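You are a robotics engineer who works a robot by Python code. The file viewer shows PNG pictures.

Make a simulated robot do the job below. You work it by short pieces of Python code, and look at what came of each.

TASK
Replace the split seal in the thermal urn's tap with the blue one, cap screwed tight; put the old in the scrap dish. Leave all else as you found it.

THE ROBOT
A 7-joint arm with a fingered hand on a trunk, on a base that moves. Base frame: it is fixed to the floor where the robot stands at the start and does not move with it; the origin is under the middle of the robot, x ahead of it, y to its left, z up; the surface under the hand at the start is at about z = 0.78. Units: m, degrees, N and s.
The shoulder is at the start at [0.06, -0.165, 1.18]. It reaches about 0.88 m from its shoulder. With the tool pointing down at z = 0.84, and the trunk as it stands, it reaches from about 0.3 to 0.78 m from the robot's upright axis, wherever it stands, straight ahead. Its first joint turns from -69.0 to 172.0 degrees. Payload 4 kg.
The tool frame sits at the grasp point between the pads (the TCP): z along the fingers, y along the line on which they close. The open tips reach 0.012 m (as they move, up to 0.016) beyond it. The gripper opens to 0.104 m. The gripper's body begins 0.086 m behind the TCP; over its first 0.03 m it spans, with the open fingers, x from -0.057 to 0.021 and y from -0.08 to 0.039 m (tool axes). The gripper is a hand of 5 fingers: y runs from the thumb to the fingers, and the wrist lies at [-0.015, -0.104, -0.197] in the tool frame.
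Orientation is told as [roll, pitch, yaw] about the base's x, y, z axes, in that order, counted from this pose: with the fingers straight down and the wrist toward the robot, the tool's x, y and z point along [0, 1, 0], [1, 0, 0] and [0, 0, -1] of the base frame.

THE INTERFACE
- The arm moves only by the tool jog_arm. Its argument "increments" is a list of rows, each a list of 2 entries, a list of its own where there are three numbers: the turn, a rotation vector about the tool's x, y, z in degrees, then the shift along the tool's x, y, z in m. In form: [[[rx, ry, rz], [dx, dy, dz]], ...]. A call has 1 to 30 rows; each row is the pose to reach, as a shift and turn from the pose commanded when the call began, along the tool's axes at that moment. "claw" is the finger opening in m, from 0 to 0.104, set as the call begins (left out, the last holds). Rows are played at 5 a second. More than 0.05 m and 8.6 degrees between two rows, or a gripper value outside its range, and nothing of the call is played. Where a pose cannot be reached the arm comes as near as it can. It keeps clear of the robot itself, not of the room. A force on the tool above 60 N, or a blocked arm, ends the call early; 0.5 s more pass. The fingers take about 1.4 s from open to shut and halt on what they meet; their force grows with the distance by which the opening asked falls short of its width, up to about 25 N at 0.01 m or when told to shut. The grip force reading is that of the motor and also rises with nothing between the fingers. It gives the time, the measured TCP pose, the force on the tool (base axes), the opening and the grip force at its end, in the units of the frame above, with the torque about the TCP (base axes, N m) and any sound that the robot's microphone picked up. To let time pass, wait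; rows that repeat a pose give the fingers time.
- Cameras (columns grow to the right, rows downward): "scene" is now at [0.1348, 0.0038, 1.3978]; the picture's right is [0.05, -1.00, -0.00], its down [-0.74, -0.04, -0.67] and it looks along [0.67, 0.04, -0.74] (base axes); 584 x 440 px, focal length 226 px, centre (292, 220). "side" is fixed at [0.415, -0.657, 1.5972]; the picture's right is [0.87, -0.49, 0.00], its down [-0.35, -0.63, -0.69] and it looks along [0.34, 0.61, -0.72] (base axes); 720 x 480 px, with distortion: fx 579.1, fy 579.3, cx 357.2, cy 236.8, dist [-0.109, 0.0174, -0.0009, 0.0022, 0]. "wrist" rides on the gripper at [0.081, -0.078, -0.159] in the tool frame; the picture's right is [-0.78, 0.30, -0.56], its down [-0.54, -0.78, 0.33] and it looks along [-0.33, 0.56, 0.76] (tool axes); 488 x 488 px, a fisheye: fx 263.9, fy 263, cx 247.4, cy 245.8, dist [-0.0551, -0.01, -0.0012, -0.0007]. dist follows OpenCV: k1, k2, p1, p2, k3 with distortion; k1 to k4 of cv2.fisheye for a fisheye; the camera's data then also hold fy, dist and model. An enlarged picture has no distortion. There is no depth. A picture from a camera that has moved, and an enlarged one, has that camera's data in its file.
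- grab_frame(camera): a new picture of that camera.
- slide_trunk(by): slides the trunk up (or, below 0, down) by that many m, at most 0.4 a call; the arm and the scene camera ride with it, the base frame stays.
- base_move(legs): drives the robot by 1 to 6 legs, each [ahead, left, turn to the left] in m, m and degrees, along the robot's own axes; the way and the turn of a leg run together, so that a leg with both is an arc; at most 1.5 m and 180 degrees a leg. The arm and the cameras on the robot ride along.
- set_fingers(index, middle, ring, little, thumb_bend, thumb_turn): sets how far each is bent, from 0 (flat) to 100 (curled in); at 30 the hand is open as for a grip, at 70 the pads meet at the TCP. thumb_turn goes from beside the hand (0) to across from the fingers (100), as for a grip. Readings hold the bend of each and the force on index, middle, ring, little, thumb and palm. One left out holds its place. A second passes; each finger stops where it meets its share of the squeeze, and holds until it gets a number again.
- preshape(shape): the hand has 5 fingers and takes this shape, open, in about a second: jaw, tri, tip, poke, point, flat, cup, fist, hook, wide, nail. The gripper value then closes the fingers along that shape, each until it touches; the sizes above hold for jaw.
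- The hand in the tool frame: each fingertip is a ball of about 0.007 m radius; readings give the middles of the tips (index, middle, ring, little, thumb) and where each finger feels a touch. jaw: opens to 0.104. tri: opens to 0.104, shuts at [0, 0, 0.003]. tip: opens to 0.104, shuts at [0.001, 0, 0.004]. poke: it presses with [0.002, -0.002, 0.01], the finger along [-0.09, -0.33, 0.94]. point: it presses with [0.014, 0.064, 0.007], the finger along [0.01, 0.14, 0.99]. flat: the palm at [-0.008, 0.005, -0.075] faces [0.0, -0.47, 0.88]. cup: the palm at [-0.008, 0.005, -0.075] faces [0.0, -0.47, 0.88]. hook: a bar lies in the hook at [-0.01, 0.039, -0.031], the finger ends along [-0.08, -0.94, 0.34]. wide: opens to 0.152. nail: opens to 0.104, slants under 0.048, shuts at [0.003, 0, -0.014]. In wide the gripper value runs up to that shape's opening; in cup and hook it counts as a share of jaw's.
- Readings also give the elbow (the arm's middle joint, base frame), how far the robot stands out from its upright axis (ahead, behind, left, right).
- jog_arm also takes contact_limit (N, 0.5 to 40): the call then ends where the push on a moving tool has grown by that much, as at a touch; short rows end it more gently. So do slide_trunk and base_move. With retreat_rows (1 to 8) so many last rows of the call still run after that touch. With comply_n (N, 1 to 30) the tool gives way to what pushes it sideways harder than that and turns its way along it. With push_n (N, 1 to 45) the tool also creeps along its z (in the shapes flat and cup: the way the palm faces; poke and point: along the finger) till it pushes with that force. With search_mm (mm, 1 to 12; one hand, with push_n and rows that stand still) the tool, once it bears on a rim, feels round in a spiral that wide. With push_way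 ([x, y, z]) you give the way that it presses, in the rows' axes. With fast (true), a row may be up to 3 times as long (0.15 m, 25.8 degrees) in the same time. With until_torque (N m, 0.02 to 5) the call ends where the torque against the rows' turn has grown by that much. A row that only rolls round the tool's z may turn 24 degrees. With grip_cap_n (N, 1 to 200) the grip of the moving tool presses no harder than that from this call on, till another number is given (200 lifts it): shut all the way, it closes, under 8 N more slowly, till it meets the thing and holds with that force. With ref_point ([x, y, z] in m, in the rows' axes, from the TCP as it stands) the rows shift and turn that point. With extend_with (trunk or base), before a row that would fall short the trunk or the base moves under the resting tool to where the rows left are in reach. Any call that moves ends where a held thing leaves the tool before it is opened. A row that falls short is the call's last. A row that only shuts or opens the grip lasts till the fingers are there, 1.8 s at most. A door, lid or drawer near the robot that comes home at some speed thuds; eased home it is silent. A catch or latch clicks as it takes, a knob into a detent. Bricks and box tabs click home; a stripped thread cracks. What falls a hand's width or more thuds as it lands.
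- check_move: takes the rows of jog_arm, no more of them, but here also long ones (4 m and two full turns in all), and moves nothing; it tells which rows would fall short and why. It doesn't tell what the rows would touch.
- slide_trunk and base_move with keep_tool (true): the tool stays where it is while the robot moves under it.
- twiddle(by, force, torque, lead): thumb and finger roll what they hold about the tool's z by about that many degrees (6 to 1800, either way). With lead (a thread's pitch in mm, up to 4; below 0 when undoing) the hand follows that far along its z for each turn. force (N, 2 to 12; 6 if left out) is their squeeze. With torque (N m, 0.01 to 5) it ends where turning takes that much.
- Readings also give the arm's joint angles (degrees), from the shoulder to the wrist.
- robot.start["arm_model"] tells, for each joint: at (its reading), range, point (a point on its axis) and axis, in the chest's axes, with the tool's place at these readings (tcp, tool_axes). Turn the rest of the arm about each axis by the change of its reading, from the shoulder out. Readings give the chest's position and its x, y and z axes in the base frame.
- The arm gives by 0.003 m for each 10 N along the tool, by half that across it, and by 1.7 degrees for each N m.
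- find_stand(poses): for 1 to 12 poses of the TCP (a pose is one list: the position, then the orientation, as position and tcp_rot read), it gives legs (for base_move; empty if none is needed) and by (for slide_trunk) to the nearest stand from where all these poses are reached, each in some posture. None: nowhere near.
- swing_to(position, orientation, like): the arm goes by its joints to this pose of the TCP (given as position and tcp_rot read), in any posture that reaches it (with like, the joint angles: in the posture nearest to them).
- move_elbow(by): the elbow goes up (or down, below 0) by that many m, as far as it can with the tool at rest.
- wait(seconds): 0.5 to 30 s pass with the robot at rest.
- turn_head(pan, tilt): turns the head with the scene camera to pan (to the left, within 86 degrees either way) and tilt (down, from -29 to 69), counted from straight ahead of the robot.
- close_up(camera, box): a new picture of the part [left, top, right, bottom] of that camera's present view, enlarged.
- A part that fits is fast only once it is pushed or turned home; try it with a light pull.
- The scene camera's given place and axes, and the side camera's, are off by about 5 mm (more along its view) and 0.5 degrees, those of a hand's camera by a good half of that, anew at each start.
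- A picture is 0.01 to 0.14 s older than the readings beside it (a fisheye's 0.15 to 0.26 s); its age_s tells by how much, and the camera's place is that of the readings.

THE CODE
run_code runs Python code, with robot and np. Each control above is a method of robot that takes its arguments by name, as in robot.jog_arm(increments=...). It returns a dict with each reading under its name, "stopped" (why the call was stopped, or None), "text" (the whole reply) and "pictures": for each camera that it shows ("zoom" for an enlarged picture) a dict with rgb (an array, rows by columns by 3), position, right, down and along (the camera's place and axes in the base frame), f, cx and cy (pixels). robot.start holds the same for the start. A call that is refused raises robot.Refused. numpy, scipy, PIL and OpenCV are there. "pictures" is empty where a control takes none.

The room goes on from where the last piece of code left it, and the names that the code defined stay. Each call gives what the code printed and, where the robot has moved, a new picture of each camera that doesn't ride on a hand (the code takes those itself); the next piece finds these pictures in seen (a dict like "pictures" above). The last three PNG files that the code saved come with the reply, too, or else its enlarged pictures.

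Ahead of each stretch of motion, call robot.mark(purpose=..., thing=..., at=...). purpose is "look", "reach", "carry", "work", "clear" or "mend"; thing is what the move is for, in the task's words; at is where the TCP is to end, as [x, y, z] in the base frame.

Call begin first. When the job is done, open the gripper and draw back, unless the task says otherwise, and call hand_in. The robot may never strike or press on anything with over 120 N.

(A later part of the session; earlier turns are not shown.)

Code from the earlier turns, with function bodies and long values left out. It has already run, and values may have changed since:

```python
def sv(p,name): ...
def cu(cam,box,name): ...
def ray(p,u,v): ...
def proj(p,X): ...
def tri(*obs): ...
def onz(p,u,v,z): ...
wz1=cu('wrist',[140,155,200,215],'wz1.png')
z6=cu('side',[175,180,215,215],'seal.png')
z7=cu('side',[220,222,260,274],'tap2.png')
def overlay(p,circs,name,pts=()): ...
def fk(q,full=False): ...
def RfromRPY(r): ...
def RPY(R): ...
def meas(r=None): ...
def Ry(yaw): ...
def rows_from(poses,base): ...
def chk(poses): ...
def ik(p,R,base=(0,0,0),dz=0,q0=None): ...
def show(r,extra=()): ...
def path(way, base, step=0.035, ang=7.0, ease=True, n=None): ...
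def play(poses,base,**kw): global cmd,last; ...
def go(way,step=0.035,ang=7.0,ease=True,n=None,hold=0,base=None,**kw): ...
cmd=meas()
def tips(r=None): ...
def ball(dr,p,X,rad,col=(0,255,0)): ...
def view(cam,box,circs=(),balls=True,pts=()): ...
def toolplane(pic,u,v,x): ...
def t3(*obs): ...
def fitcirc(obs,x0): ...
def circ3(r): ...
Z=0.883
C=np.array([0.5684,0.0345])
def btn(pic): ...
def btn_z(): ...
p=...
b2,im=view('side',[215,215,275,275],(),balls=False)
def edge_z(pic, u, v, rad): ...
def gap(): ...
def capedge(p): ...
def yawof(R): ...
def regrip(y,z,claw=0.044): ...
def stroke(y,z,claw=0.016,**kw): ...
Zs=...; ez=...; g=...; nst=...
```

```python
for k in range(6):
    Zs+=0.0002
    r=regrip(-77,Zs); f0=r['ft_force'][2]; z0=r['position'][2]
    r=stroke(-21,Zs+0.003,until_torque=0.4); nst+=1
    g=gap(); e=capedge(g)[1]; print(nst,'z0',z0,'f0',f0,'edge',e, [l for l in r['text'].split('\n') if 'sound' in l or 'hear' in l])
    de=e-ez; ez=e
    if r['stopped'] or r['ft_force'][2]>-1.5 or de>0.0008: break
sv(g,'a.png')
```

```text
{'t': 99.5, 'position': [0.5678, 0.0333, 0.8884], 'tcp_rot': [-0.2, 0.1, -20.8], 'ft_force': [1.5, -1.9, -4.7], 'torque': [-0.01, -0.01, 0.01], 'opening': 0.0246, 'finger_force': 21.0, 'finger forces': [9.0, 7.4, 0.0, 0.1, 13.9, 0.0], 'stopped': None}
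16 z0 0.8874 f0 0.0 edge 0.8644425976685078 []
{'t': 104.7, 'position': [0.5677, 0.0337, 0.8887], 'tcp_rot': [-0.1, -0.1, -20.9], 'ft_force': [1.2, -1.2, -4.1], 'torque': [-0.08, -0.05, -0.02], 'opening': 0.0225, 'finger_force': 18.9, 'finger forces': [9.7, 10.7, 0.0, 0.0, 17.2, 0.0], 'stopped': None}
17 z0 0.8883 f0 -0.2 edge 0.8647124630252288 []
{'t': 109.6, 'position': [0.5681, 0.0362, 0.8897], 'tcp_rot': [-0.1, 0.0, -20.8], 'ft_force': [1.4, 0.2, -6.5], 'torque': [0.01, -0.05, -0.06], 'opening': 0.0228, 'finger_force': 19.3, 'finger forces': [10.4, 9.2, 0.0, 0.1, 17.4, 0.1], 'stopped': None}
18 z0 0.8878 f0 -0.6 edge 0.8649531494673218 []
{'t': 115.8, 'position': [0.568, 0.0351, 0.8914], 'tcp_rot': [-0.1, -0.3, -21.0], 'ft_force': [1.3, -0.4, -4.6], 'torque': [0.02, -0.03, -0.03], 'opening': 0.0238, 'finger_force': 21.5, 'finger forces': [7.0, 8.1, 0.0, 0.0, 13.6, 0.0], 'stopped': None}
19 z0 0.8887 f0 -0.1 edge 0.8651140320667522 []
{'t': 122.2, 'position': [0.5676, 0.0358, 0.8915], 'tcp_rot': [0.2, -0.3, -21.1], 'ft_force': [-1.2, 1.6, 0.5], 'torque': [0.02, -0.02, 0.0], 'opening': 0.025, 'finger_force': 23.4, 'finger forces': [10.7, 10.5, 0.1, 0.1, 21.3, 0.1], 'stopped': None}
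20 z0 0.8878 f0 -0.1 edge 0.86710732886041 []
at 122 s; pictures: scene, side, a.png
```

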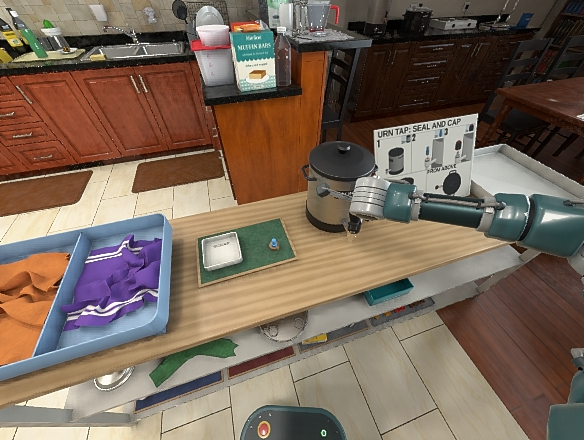

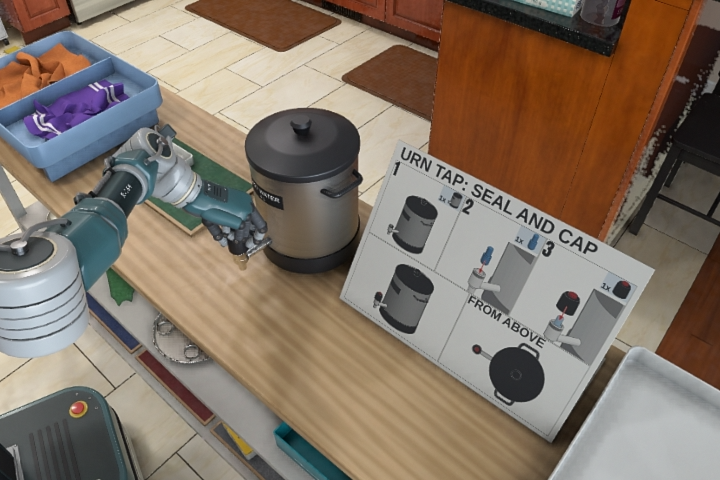

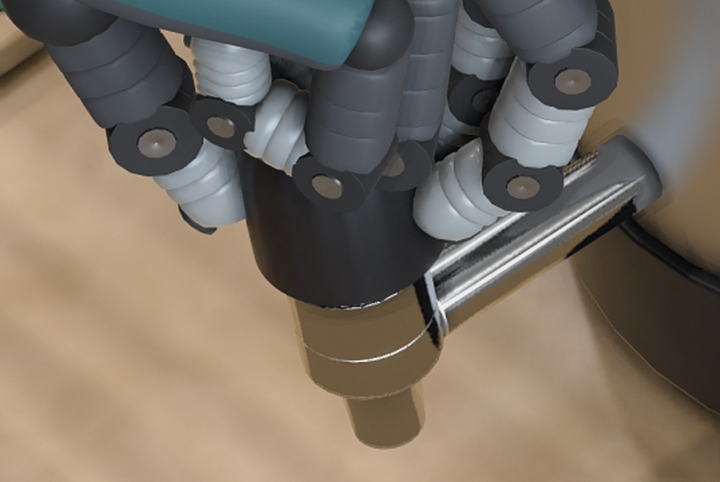

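```python
robot.mark(purpose='carry',thing='cap of the tap',at=[0.505,0.105,0.803])
r=go([((*C,0.93),Ry(-24))],step=0.01,contact_limit=5)
print(r['touch'],circ3(r))
g=gap(); sv(g,'a.png')
c1,im=view('wrist',[165,235,285,355],(),balls=False); im.save('b.png')
```

```text
{'t': 124.4, 'position': [0.5654, 0.0347, 0.9307], 'tcp_rot': [0.1, -0.2, -24.0], 'ft_force': [-0.2, 0.1, -0.1], 'torque': [-0.01, 0.01, -0.03], 'opening': 0.0251, 'finger_force': 22.5, 'finger forces': [10.1, 10.9, 0.1, 0.0, 20.3, 0.0], 'stopped': None}
[[0.0068, 0.016, 0.0036], [-0.008, 0.0168, 0.0034], None, None, [-0.0008, -0.0163, 0.0031]] (array([-0.0014,  0.0009]), np.float64(0.017206108034348175), array([0.5656, 0.033 , 0.9307]))
at 124 s; pictures: scene, side, a.png, b.png
```

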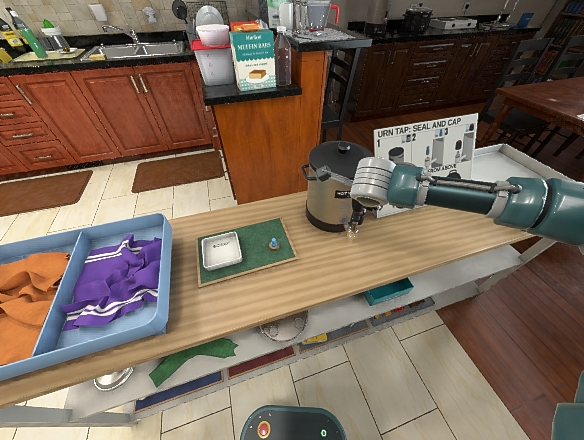

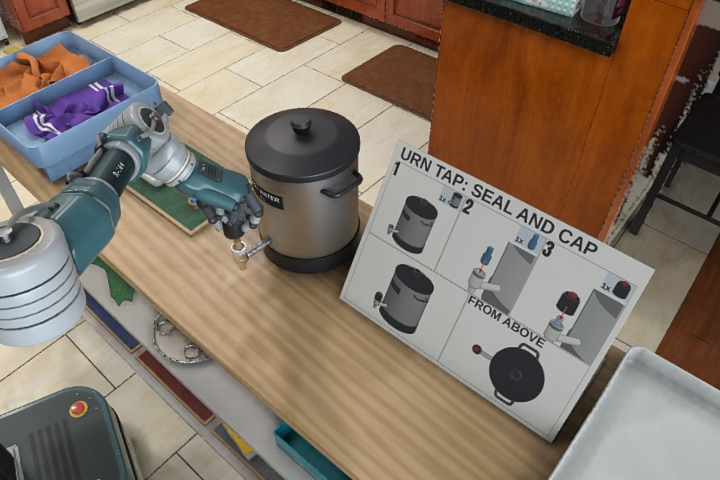

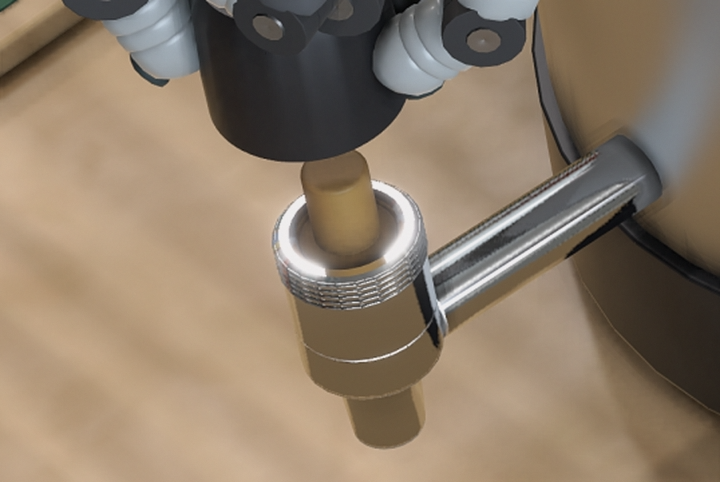

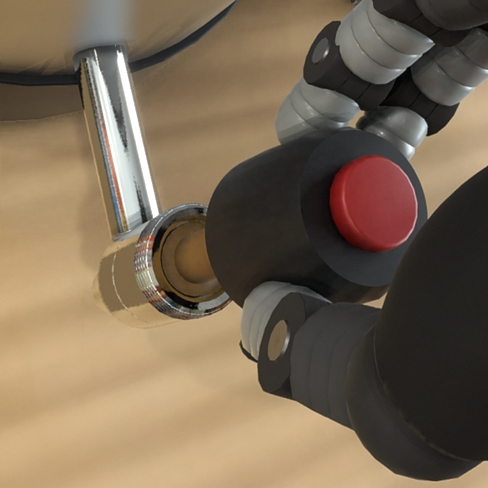

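```python
P=np.array([0.505,0.105])
r=go([((0.525,0.083,0.925),Ry(-24)),((*P,0.885),Ry(-24)),((*P,0.815),Ry(-24))],step=0.03)
r=go([((*P,0.795),Ry(-24))],step=0.003,ease=False,contact_limit=2.5)
print(r['touch'],circ3(r)); rcap=r
c2,im=view('wrist',[165,215,305,355],(),balls=False); im.save('a.png')
g=gap(); sv(g,'b.png')
c3,im=view('side',[165,195,245,275],(),balls=False); im.save('c.png')
```

```text
{'t': 126.8, 'position': [0.5035, 0.1053, 0.8157], 'tcp_rot': [0.1, -0.1, -24.0], 'ft_force': [-0.9, 0.0, -0.2], 'torque': [-0.03, -0.02, 0.03], 'opening': 0.0252, 'finger_force': 22.7, 'finger forces': [10.0, 9.9, 0.0, 0.0, 20.0, 0.1], 'stopped': None}
{'t': 129.0, 'position': [0.5042, 0.1055, 0.7982], 'tcp_rot': [0.1, -0.2, -24.0], 'ft_force': [-0.6, 0.5, 0.6], 'torque': [-0.03, -0.02, -0.01], 'opening': 0.0254, 'finger_force': 23.0, 'finger forces': [10.4, 12.8, 0.1, 0.0, 21.7, 0.0], 'stopped': "stopped in row 7: the force on the tool changed by as much as was asked; the commanded pose now lies on the row's line, as far along as the tool got"}
[[0.0061, 0.0159, 0.0032], [-0.0084, 0.0166, 0.0036], None, None, [-0.0009, -0.016, 0.0032]] (array([-0.0019,  0.0009]), np.float64(0.01696399506418212), array([0.5043, 0.1034, 0.7982]))
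at 129 s; pictures: scene, side, a.png, b.png, c.png
```

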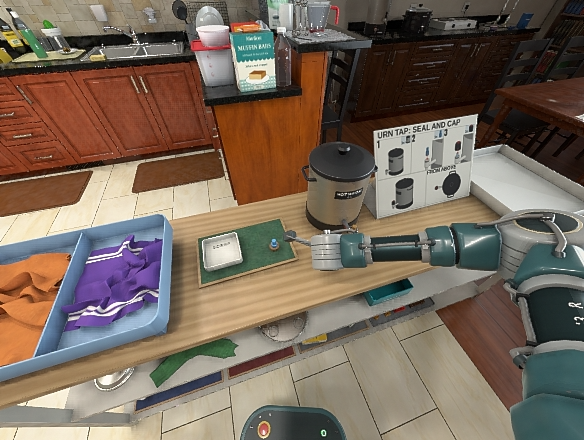

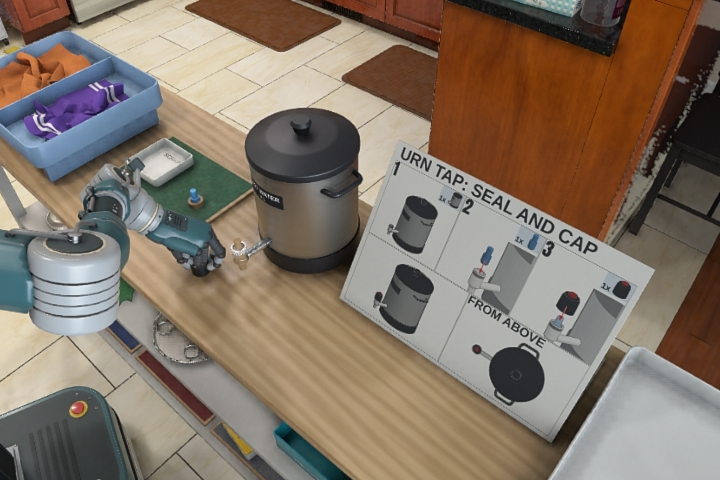

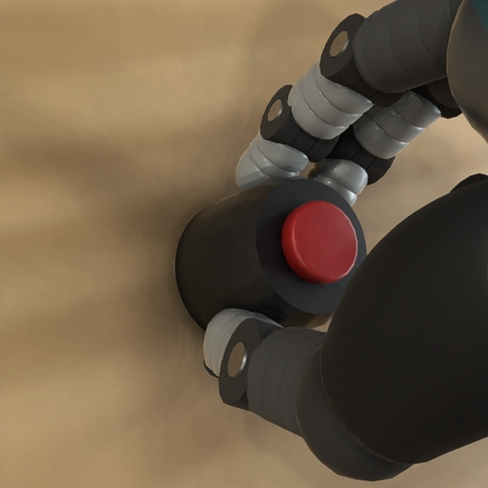

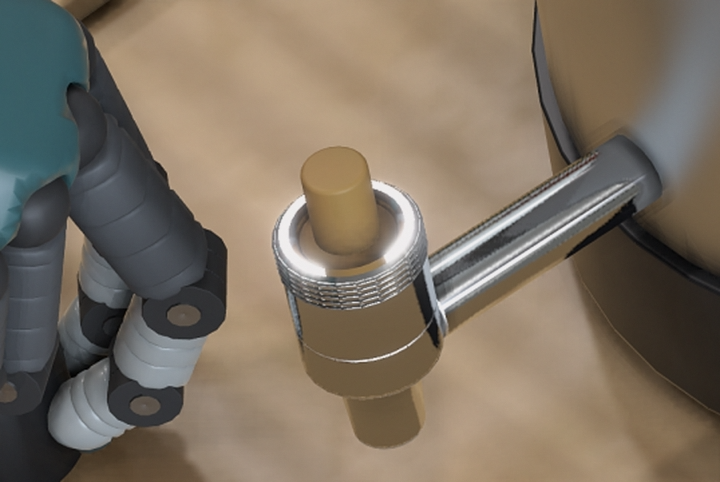

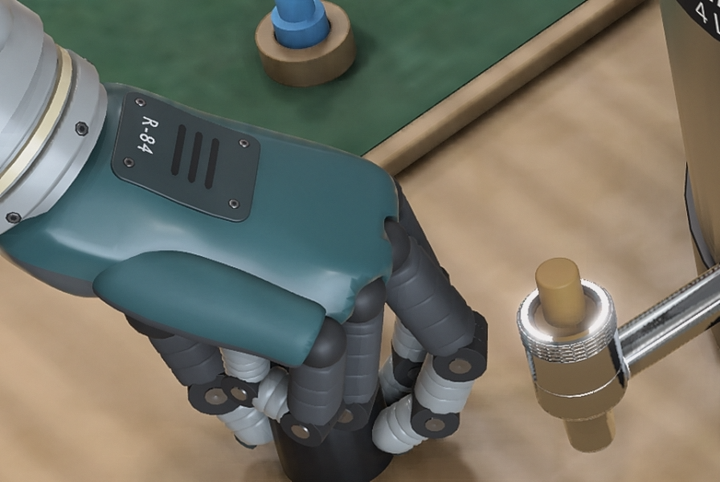

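```python
cmd=(np.array([*P,0.7982]),Ry(-24))
Pcap=circ3(rcap)[2]
robot.mark(purpose='clear',thing='cap of the tap',at=[0.507,0.103,0.89])
b=cmd; ps=[b]+path([((*P,0.85),Ry(-26)),((0.512,0.097,0.90),Ry(-32))],b,step=0.03,ease=False)
r=play(ps,b,claw=0.05); show(r)
robot.mark(purpose='reach',thing='split seal',at=[0.5684,0.0345,0.886])
last=robot.preshape(shape='tip'); print(last['fingertips'])
r=go([((0.545,0.06,0.925),Ry(-48)),((*C,0.915),Ry(-58))],step=0.025,claw=0.034); print(r['fingertips'])
rh=r
d1,im=view('wrist',[185,235,285,335],[((*C,0.888),0.0063),((*C,0.8716),0.0135)]); im.save('a.png')
d2,im=view('side',[215,205,265,265],[((*C,0.888),0.0063),((*C,0.8716),0.0135)]); im.save('b.png')
d3,im=view('scene',[338,205,372,245],[((*C,0.888),0.0063),((*C,0.8716),0.0135)]); im.save('c.png')
```

```text
{'t': 131.5, 'position': [0.5103, 0.0968, 0.8993], 'tcp_rot': [0.1, 0.0, -31.8], 'ft_force': [0.7, -0.1, 0.6], 'torque': [0.0, -0.02, 0.03], 'opening': 0.0502, 'finger_force': 0.0, 'finger forces': [0.0, 0.0, 0.0, 0.0, 0.0, 0.0], 'stopped': None}
[[0.0016, 0.057, 0.0031], [-0.0085, -0.004, -0.0448], [-0.0245, -0.0071, -0.055], [-0.0361, -0.0084, -0.0624], [-0.0005, -0.059, 0.0016]]
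{'t': 134.1, 'position': [0.5671, 0.0355, 0.9137], 'tcp_rot': [0.4, 0.0, -57.8], 'ft_force': [-0.3, -0.5, -0.2], 'torque': [0.0, 0.01, 0.0], 'opening': 0.0326, 'finger_force': 0.0, 'finger forces': [0.1, 0.0, 0.1, 0.1, 0.0, 0.0], 'stopped': None}
[[-0.0008, 0.0209, 0.0031], [-0.0085, -0.0045, -0.0483], [-0.0253, -0.0067, -0.0569], [-0.0361, -0.0084, -0.0624], [0.0, -0.0227, 0.0029]]
at 134 s; pictures: scene, side, a.png, b.png, c.png
```

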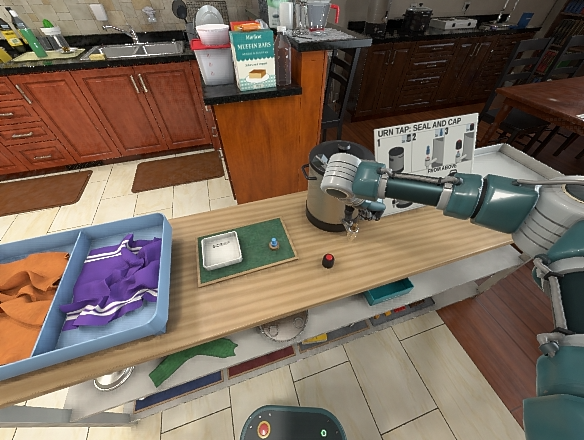

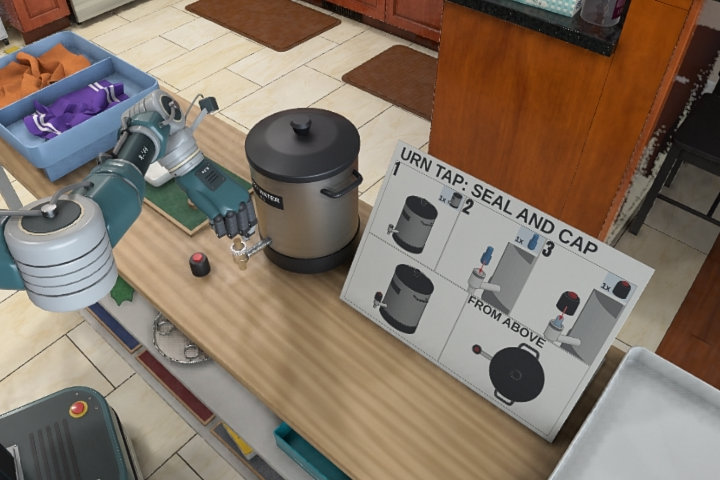

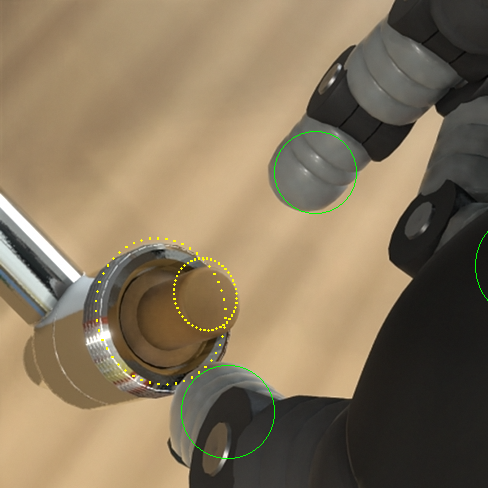

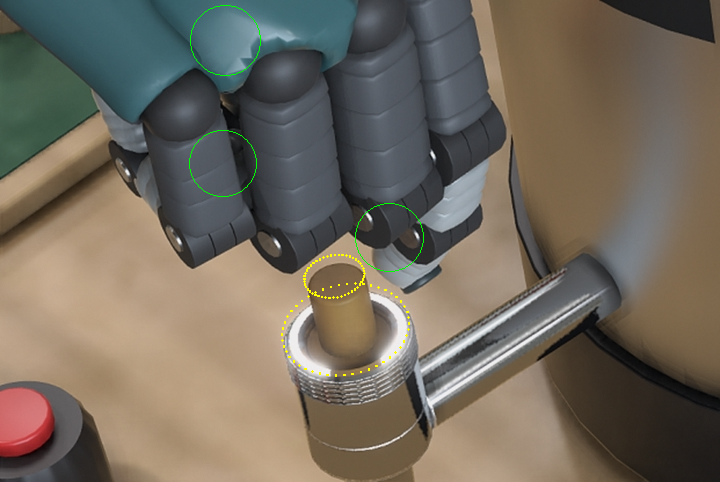

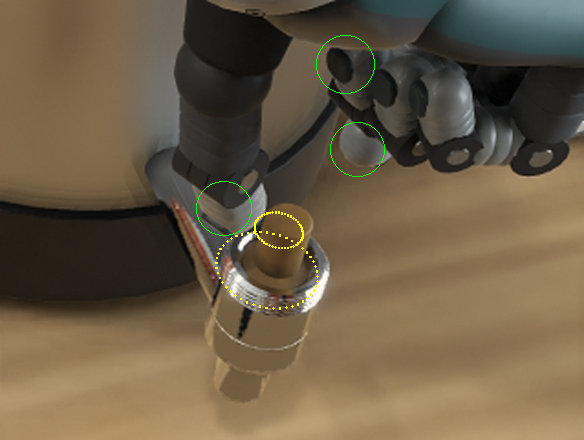

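```python
r=go([((*C,0.8865),Ry(-58))],step=0.012,claw=0.026); print(r['fingertips'])
e1,im=view('wrist',[195,235,285,325],[((*C,0.888),0.0063),((*C,0.8716),0.0135)]); im.save('a.png')
e2,im=view('side',[215,215,265,265],[((*C,0.888),0.0063),((*C,0.8716),0.0135)]); im.save('b.png')
p,R=meas(); print(R.T@(np.array([*C,0.888])-p))
```

```text
{'t': 135.3, 'position': [0.5679, 0.0342, 0.8869], 'tcp_rot': [0.4, -0.1, -57.8], 'ft_force': [-0.8, 0.0, 0.1], 'torque': [0.01, -0.02, -0.01], 'opening': 0.0263, 'finger_force': 0.1, 'finger forces': [0.0, 0.0, 0.1, 0.0, 0.0, 0.0], 'stopped': None}
[[0.0003, 0.02, 0.004], [-0.0091, -0.0038, -0.0466], [-0.0248, -0.0066, -0.0543], [-0.0361, -0.0084, -0.0624], [-0.0003, -0.0208, 0.0022]]
[ 0.0006  0.     -0.0011]
at 135 s; pictures: scene, side, a.png, b.png
```

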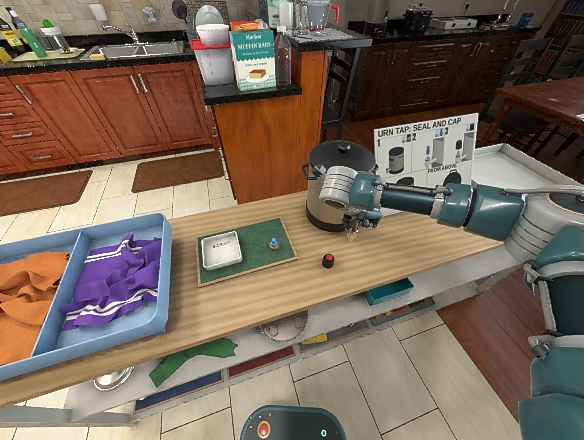

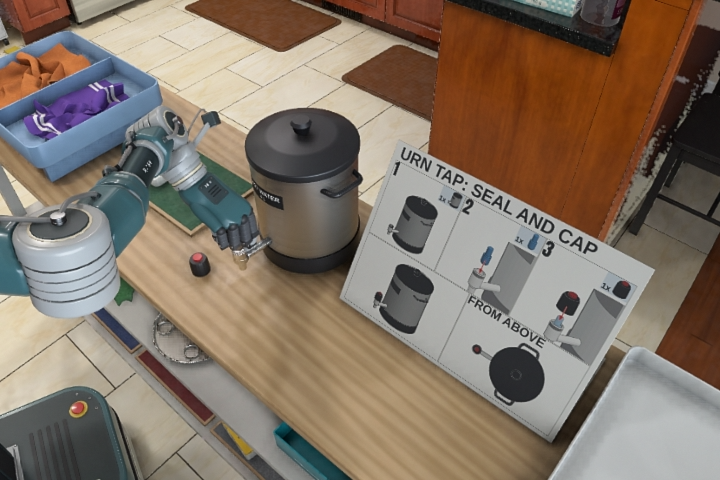

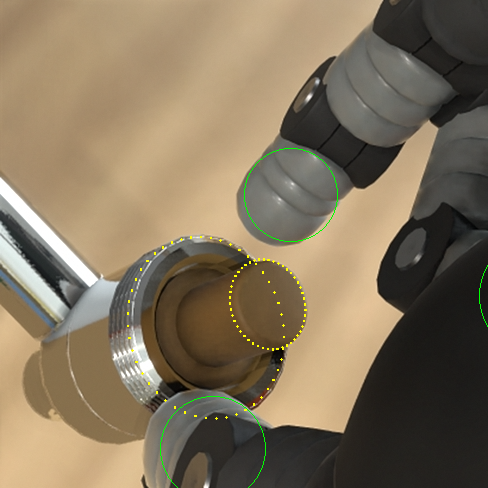

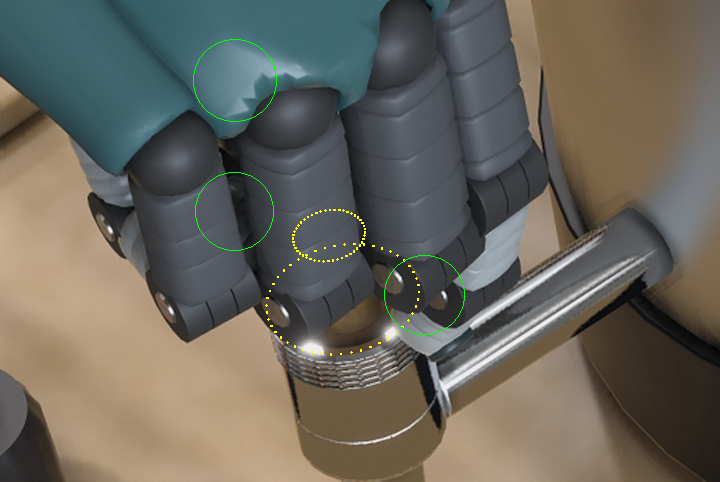

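```python
b=cmd; t=(np.array([*C,0.885]),Ry(-58))
r=play([t,t,t],b,claw=0.0,grip_cap_n=14); show(r,['touch','fingertips'])
e3,im=view('wrist',[195,235,285,325],[((*C,0.888),0.0063),((*C,0.8716),0.0135)]); im.save('a.png')
rg_old=r
T=[x for x in r['touch'] if x is not None]
if len(T)>=2 and r['finger_force']>8 and r['opening']>0.004:
    robot.mark(purpose='work',thing='split seal',at=[0.5684,0.0345,0.92])
    r=go([((*C,0.92),Ry(-58))],step=0.006,ease=False,contact_limit=8); print(r['touch'],r['fingertips'])
    e4,im=view('wrist',[195,235,285,325],[((*C,0.8716),0.0135)]); im.save('b.png')
    g=gap(); sv(g,'c.png')
```

```text
{'t': 136.4, 'position': [0.5675, 0.0345, 0.885], 'tcp_rot': [0.3, -0.2, -57.8], 'ft_force': [0.0, -1.9, 1.8], 'torque': [-0.03, -0.03, -0.01], 'opening': 0.0145, 'finger_force': 6.7, 'finger forces': [5.2, 0.0, 0.1, 0.0, 2.2, 0.0], 'stopped': None, 'touch': [[-0.0005, 0.0102, 0.008], None, None, None, [-0.0002, -0.007, 0.0025]], 'fingertips': [[0.0007, 0.0117, 0.0039], [-0.0087, -0.0039, -0.0482], [-0.0245, -0.0069, -0.0557], [-0.0365, -0.0081, -0.0623], [0.0, -0.0125, 0.0016]]}
at 136 s; pictures: scene, side, a.png
```

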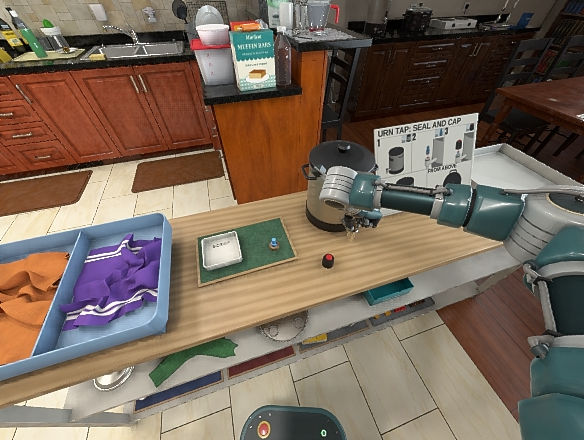

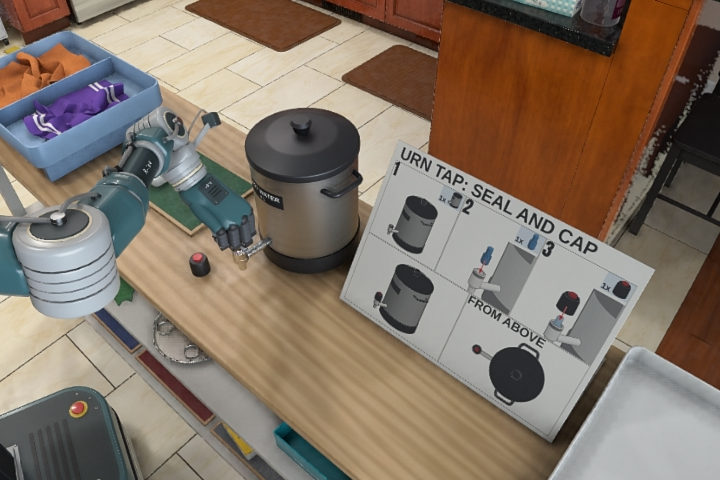

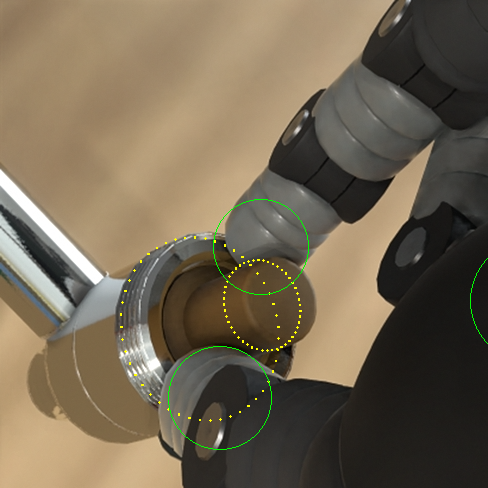

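```python
robot.mark(purpose='work',thing='split seal',at=[0.5684,0.0345,0.92])
b=cmd; t=(np.array([*C,0.8875]),Ry(-58))
r=play([t,t],b); show(r,['touch','fingertips'])
e3,im=view('wrist',[195,235,285,325],[((*C,0.888),0.0063),((*C,0.8716),0.0135)]); im.save('a.png')
```

```text
{'t': 137.3, 'position': [0.5674, 0.0337, 0.887], 'tcp_rot': [0.3, -0.2, -57.8], 'ft_force': [1.5, -1.8, 1.6], 'torque': [-0.04, -0.01, -0.07], 'opening': 0.01, 'finger_force': 13.6, 'finger forces': [11.2, 0.0, 0.0, 0.1, 8.5, 0.0], 'stopped': None, 'touch': [[0.0003, 0.0074, 0.0053], None, None, None, [0.0, -0.0068, 0.0019]], 'fingertips': [[0.0015, 0.0096, 0.0041], [-0.0085, -0.0031, -0.0561], [-0.0252, -0.0064, -0.0627], [-0.0368, -0.0062, -0.0678], [0.0, -0.0125, 0.0016]]}
at 137 s; pictures: scene, side, a.png
```

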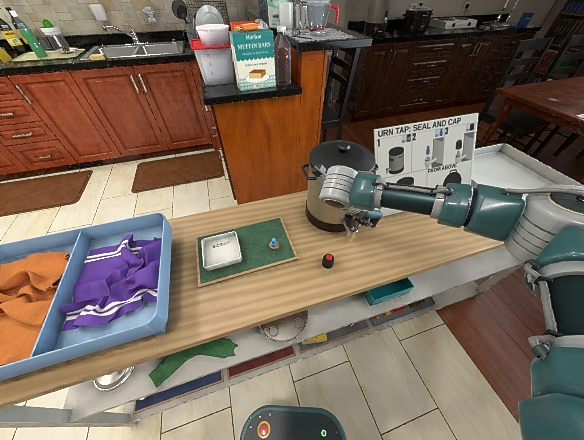

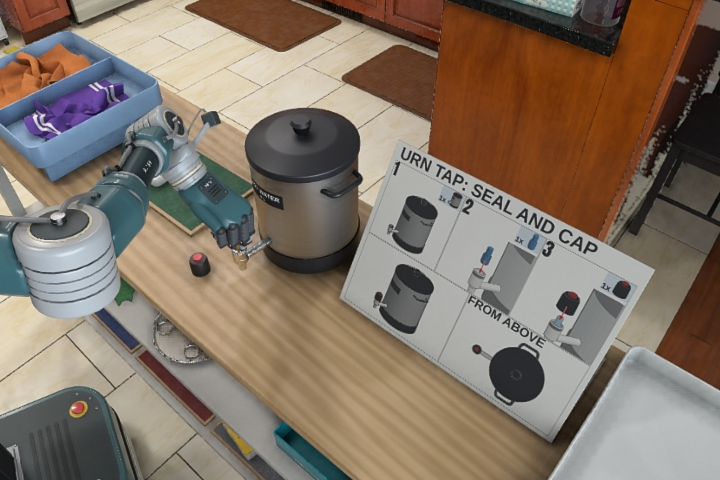

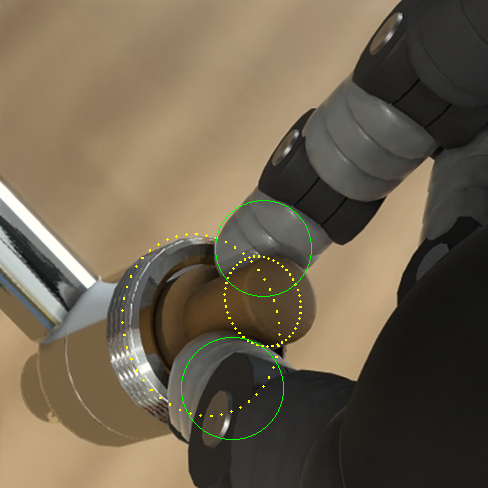

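```python
r=go([((*C,0.922),Ry(-58))],step=0.006,ease=False,contact_limit=8); print(r['touch'],r['fingertips'])
e4,im=view('wrist',[185,235,285,335],[((*C,0.8716),0.0135)]); im.save('b.png')
g=gap(); sv(g,'c.png')
d3,im=view('scene',[338,205,372,245],[]); im.save('a.png')
```

```text
{'t': 139.1, 'position': [0.5674, 0.035, 0.9215], 'tcp_rot': [0.3, -0.1, -57.8], 'ft_force': [-0.4, 0.3, 0.2], 'torque': [0.03, 0.0, -0.01], 'opening': 0.01, 'finger_force': 14.2, 'finger forces': [12.5, 0.1, 0.0, 0.0, 12.5, 0.1], 'stopped': None}
[[0.0016, 0.0057, 0.0034], None, None, None, [-0.0003, -0.0077, 0.0024]] [[0.0008, 0.0091, 0.0032], [-0.0095, -0.002, -0.0584], [-0.025, -0.0049, -0.065], [-0.0365, -0.0049, -0.0696], [0.0, -0.0125, 0.0016]]
at 139 s; pictures: scene, side, b.png, c.png, a.png
```

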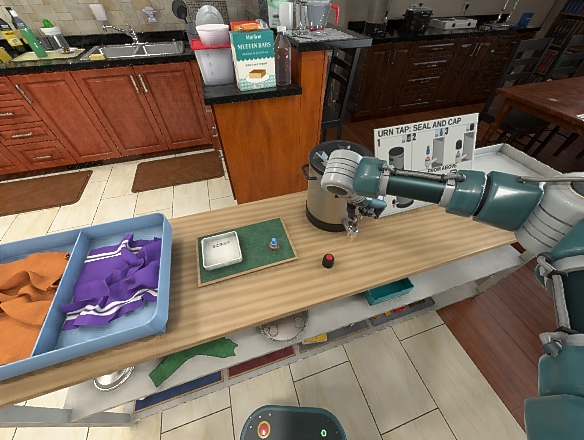

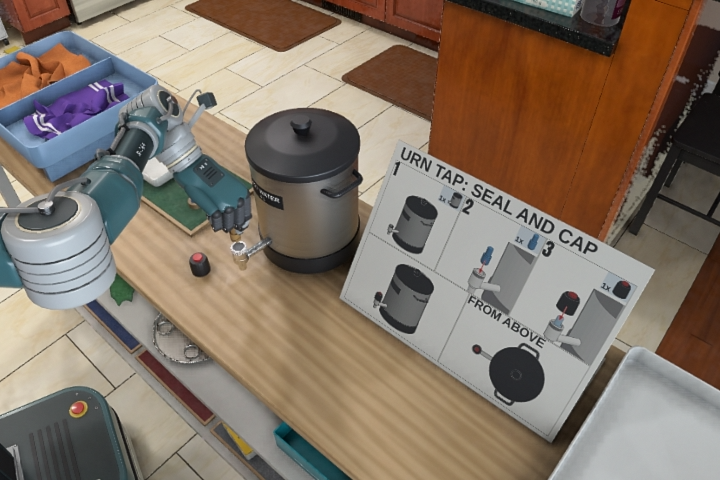

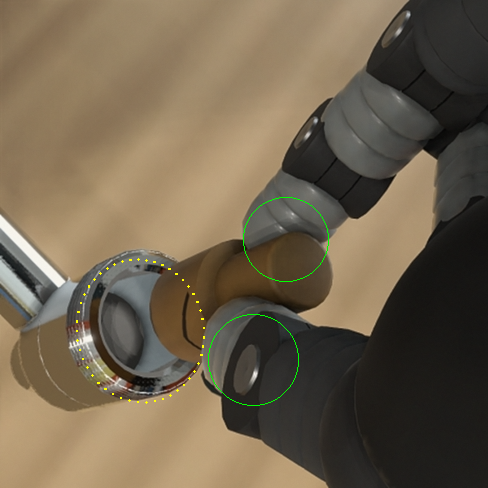

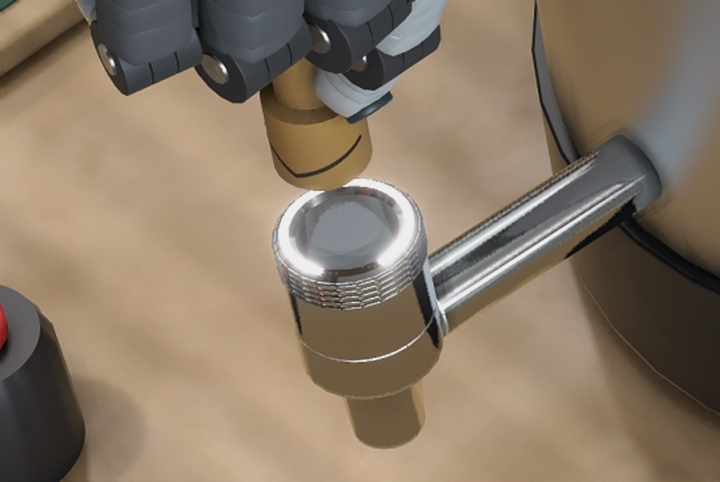

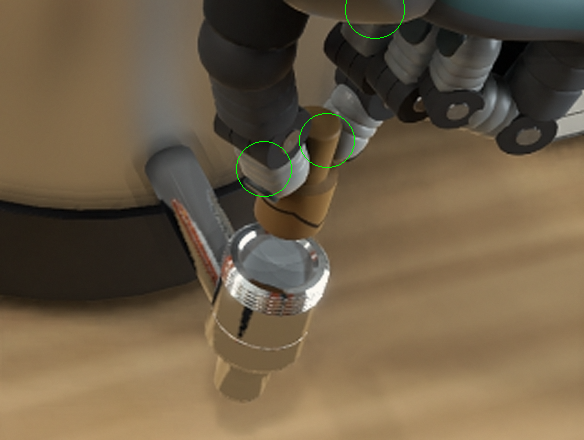

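```python
D=np.array([0.525,0.427])
way=[((0.54,0.13,0.925),Ry(-38)),((0.527,0.36,0.895),Ry(4)),((*D,0.868),Ry(12)),((*D,0.838),Ry(12))]
ck=robot.check_move(increments=rows_from(way+[((*D,0.815),Ry(12))],cmd)); print(ck['text'][:200])
if ck['text'].startswith('every row'):
    robot.mark(purpose='carry',thing='split seal',at=[0.525,0.427,0.822])
    r=go(way,step=0.04)
    f1,im=view('wrist',[130,170,330,370],[],balls=False); im.save('a.png')
    f2,im=view('scene',[195,220,300,285],[],balls=False); im.save('b.png')
    print(r['touch'])
```

```text
every row is in reach
fingertips at the last pose, as now bent (base frame): [[0.533, 0.43, 0.811], [0.524, 0.418, 0.873], [0.524, 0.402, 0.879], [0.526, 0.391, 0.884], [0.512, 0.425, 0.812]]
{'t': 143.2, 'position': [0.5224, 0.4274, 0.8378], 'tcp_rot': [0.2, -0.2, 11.8], 'ft_force': [0.1, 0.0, -0.1], 'torque': [0.0, -0.03, 0.03], 'opening': 0.0108, 'finger_force': 14.2, 'finger forces': [12.2, 0.0, 0.1, 0.0, 12.1, 0.0], 'stopped': None}
[[0.0012, 0.0048, 0.0029], None, None, None, [0.0001, -0.0072, 0.002]]
at 143 s; pictures: scene, side, a.png, b.png
```

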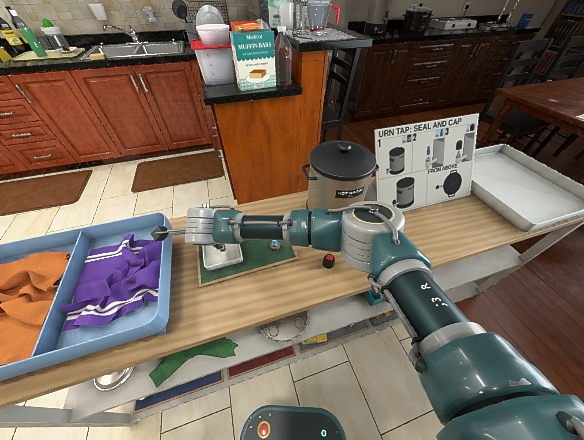

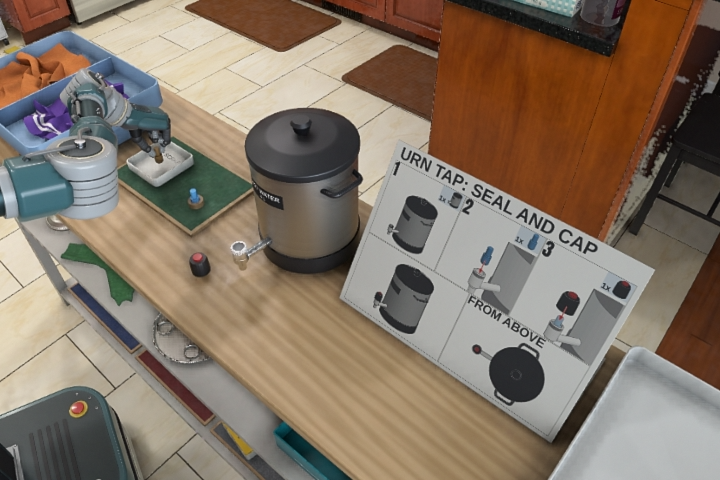

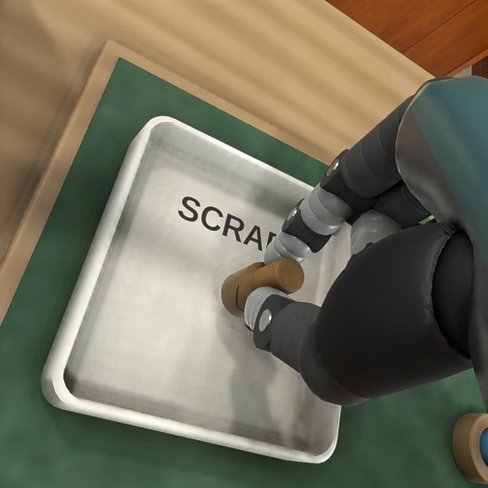

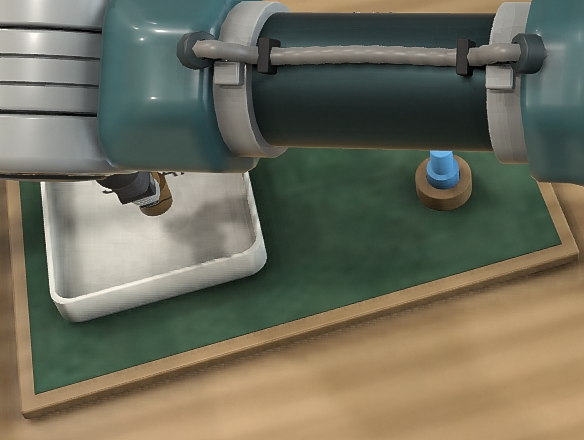

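```python
r=go([((*D,0.812),Ry(12))],step=0.004,ease=False,contact_limit=2)
cmd=(np.array([*D,r['position'][2]]),Ry(12))
S2=np.array([0.5538,0.2704])
robot.mark(purpose='clear',thing='split seal',at=[0.527,0.42,0.865])
b=cmd; ps=[b]+path([((*D,0.865),Ry(10))],b,step=0.022,ease=False)
r=play(ps,b,claw=0.032); show(r)
robot.mark(purpose='reach',thing='blue seal',at=[0.5538,0.2704,0.822])
r=go([((0.545,0.32,0.872),Ry(-15)),((*S2,0.852),Ry(-25))],step=0.035)
rs=r
g1,im=view('wrist',[185,235,285,335],[((*S2,0.825),0.0063),((*S2,0.807),0.009)]); im.save('a.png')
g2,im=view('side',[130,130,230,220],[((*S2,0.825),0.0063)]); im.save('b.png')
print(r['fingertips'])
```

```text
{'t': 144.8, 'position': [0.5225, 0.4272, 0.8248], 'tcp_rot': [0.1, -0.2, 11.8], 'ft_force': [-0.7, 0.6, 0.9], 'torque': [0.02, -0.04, 0.02], 'opening': 0.0107, 'finger_force': 14.2, 'finger forces': [12.2, 0.0, 0.0, 0.0, 12.1, 0.1], 'stopped': "stopped in row 5: the force on the tool changed by as much as was asked; the commanded pose now lies on the row's line, as far along as the tool got"}
{'t': 146.9, 'position': [0.5219, 0.4279, 0.8649], 'tcp_rot': [-0.2, 0.0, 10.2], 'ft_force': [-0.7, -0.3, 0.0], 'torque': [-0.03, -0.02, 0.02], 'opening': 0.0329, 'finger_force': 0.0, 'finger forces': [0.0, 0.0, 0.0, 0.0, 0.0, 0.0], 'stopped': None}
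{'t': 149.7, 'position': [0.5525, 0.2716, 0.8525], 'tcp_rot': [0.1, -0.1, -25.0], 'ft_force': [-0.1, 0.1, -0.3], 'torque': [0.0, 0.0, -0.05], 'opening': 0.0329, 'finger_force': 0.0, 'finger forces': [0.0, 0.0, 0.0, 0.1, 0.0, 0.1], 'stopped': None}
[[0.0001, 0.0227, 0.0037], [-0.0092, -0.0038, -0.0477], [-0.0246, -0.0065, -0.0564], [-0.036, -0.008, -0.0622], [-0.0002, -0.0236, 0.0029]]
at 150 s; pictures: scene, side, a.png, b.png
```

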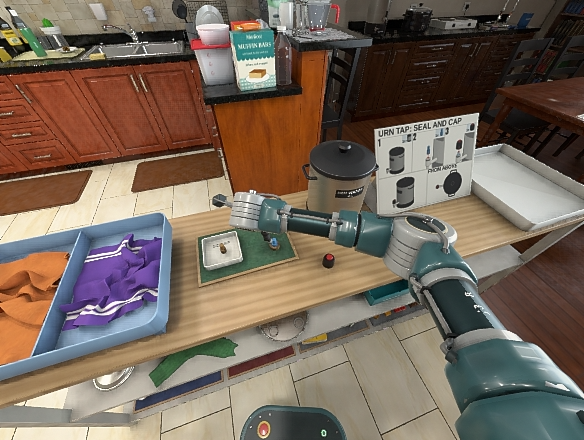

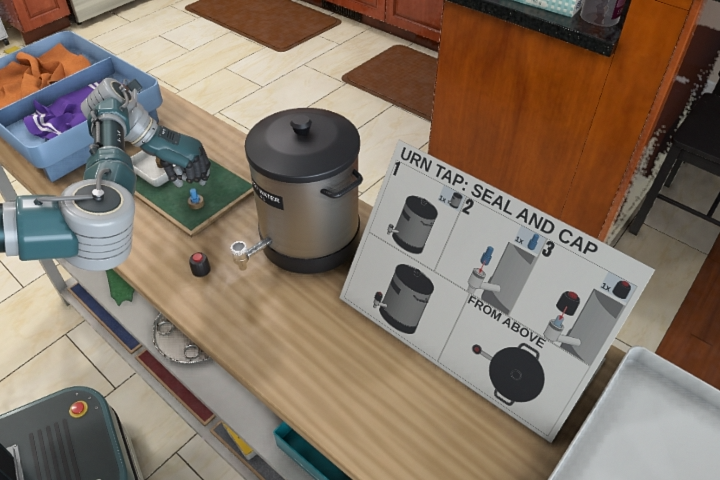

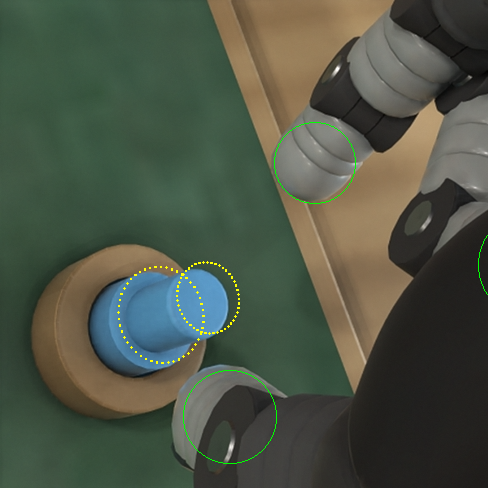

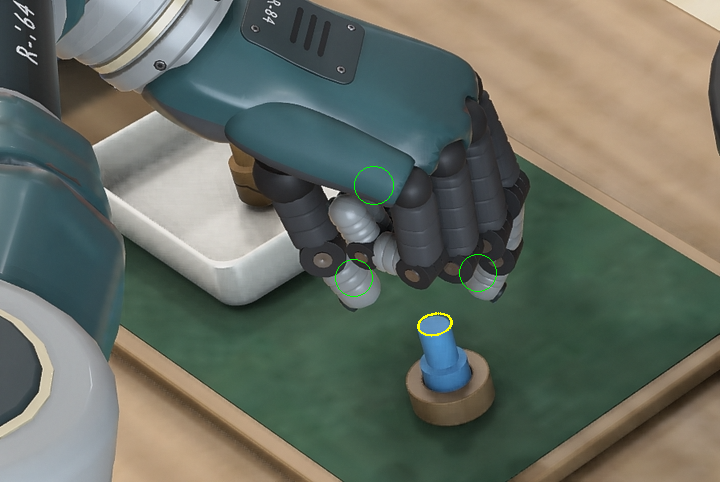

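```python
def blue_top(p):
    a=np.asarray(p['rgb']).astype(float); return a
Xt=np.array([*C,0.888]); q=proj(z7,Xt); bias=(np.array([335,170])-q)/z7['f']; print('side bias rad',bias)
u6=np.array([331,146])-bias*z6['f']
print(tri((g1,197,304),(z6,*u6)))
print(tri((g1,197,304),(wz1,277,206)))
print(tri((g1,197,304),(wz1,277,206),(z6,*u6)))
for z in (0.821,0.823,0.825): print(z,onz(g1,197,304,z))
```

```text
side bias rad [0.0009 0.0016]
(array([0.5529, 0.2728, 0.825 ]), [0.00031026102631243253, 0.0003102610263124445])
(array([0.5535, 0.2715, 0.8248]), [0.0013045976636900875, 0.0013045976636902401])
(array([0.5531, 0.2718, 0.8256]), [0.0012983767777741116, 0.0013906337687305025, 0.0002522552245250674])
0.821 [0.5533 0.2706 0.821 ]
0.823 [0.5529 0.2717 0.823 ]
0.825 [0.5525 0.2728 0.825 ]
at 150 s; pictures: none, as the robot has not moved
```

```python
S2=np.array([0.5528,0.2724]); Sc=S2+np.array([0.0008,-0.0008])
r=go([((*Sc,0.8222),Ry(-25))],step=0.012,claw=0.024); print(r['fingertips'])
p,R=meas(); print(R.T@(np.array([*S2,0.8245])-p))
g3,im=view('wrist',[195,235,285,325],[((*S2,0.8245),0.0063),((*S2,0.8065),0.009)]); im.save('a.png')
```

```text
{'t': 150.9, 'position': [0.5527, 0.272, 0.8229], 'tcp_rot': [0.1, 0.0, -25.0], 'ft_force': [-0.7, -0.7, 0.5], 'torque': [-0.01, -0.02, -0.02], 'opening': 0.0225, 'finger_force': 0.0, 'finger forces': [0.0, 0.0, 0.1, 0.1, 0.0, 0.1], 'stopped': None}
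[[0.0009, 0.019, 0.004], [-0.0092, -0.0038, -0.0477], [-0.0256, -0.0066, -0.0547], [-0.036, -0.008, -0.0622], [0.0001, -0.0187, 0.0018]]
[ 0.0004 -0.0001 -0.0016]
at 151 s; pictures: scene, side, a.png
```

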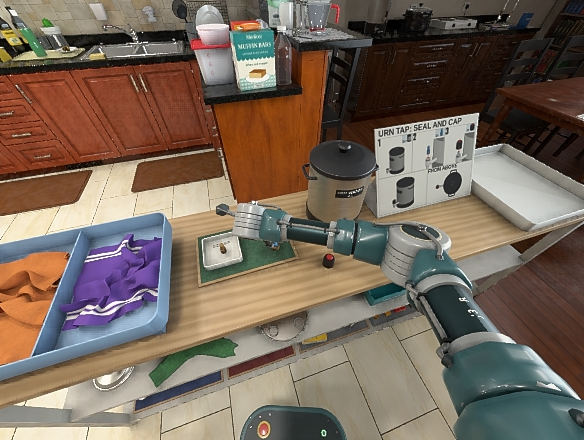

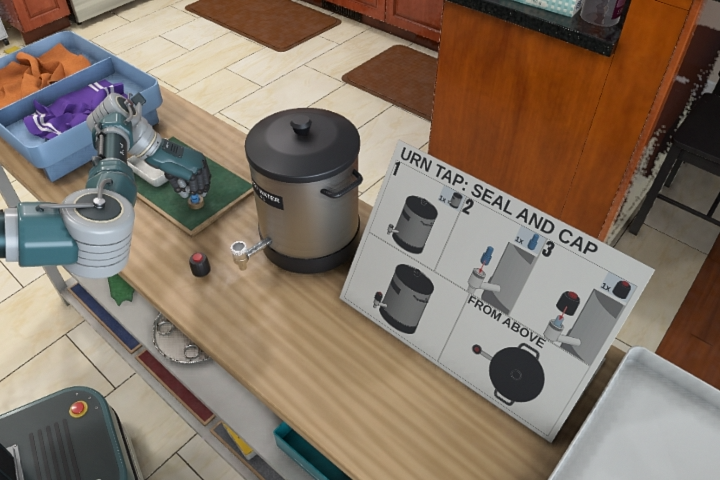

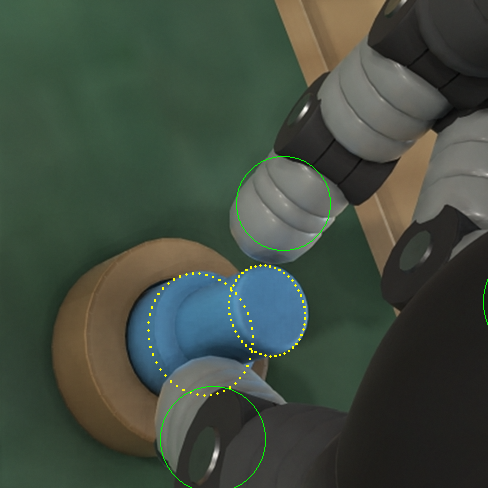

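```python
r=play([cmd]*3,cmd,claw=0.0,grip_cap_n=12); show(r,['touch','fingertips'])
g4,im=view('wrist',[195,235,285,325],[((*S2,0.8245),0.0063),((*S2,0.8065),0.009)]); im.save('a.png')
if r['finger_force']>8 and r['opening']>0.005:
    robot.mark(purpose='carry',thing='blue seal',at=[0.5684,0.0345,0.886])
    r=go([((*Sc,0.848),Ry(-25))],step=0.006,ease=False,contact_limit=6); print(r['touch'],r['fingertips'])
    g5,im=view('wrist',[195,235,285,325],[]); im.save('b.png')
    g6,im=view('side',[175,172,215,212],[],balls=False); im.save('c.png')
```

```text
{'t': 152.8, 'position': [0.5528, 0.2721, 0.823], 'tcp_rot': [0.1, -0.1, -25.0], 'ft_force': [0.7, -1.2, -0.4], 'torque': [-0.01, -0.01, 0.01], 'opening': 0.0071, 'finger_force': 11.9, 'finger forces': [12.4, 0.0, 0.0, 0.0, 11.6, 0.0], 'stopped': None, 'touch': [[0.0014, 0.0052, 0.0033], None, None, None, [0.0001, -0.0069, 0.0038]], 'fingertips': [[0.0011, 0.009, 0.004], [-0.0079, -0.0035, -0.0563], [-0.025, -0.0057, -0.0642], [-0.0355, -0.0071, -0.069], [0.0007, -0.0121, 0.0026]]}
{'t': 154.3, 'position': [0.5532, 0.2725, 0.8478], 'tcp_rot': [0.1, -0.1, -25.0], 'ft_force': [0.4, 0.6, -1.3], 'torque': [0.03, -0.01, 0.02], 'opening': 0.0071, 'finger_force': 12.0, 'finger forces': [12.2, 0.0, 0.0, 0.1, 12.1, 0.0], 'stopped': None}
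[[0.0003, 0.005, 0.0041], None, None, None, [0.0001, -0.0066, 0.0032]] [[0.0011, 0.009, 0.004], [-0.0083, -0.0018, -0.0597], [-0.0252, -0.004, -0.0654], [-0.0373, -0.0059, -0.0701], [0.0007, -0.0121, 0.0026]]
at 154 s; pictures: scene, side, a.png, b.png, c.png
```

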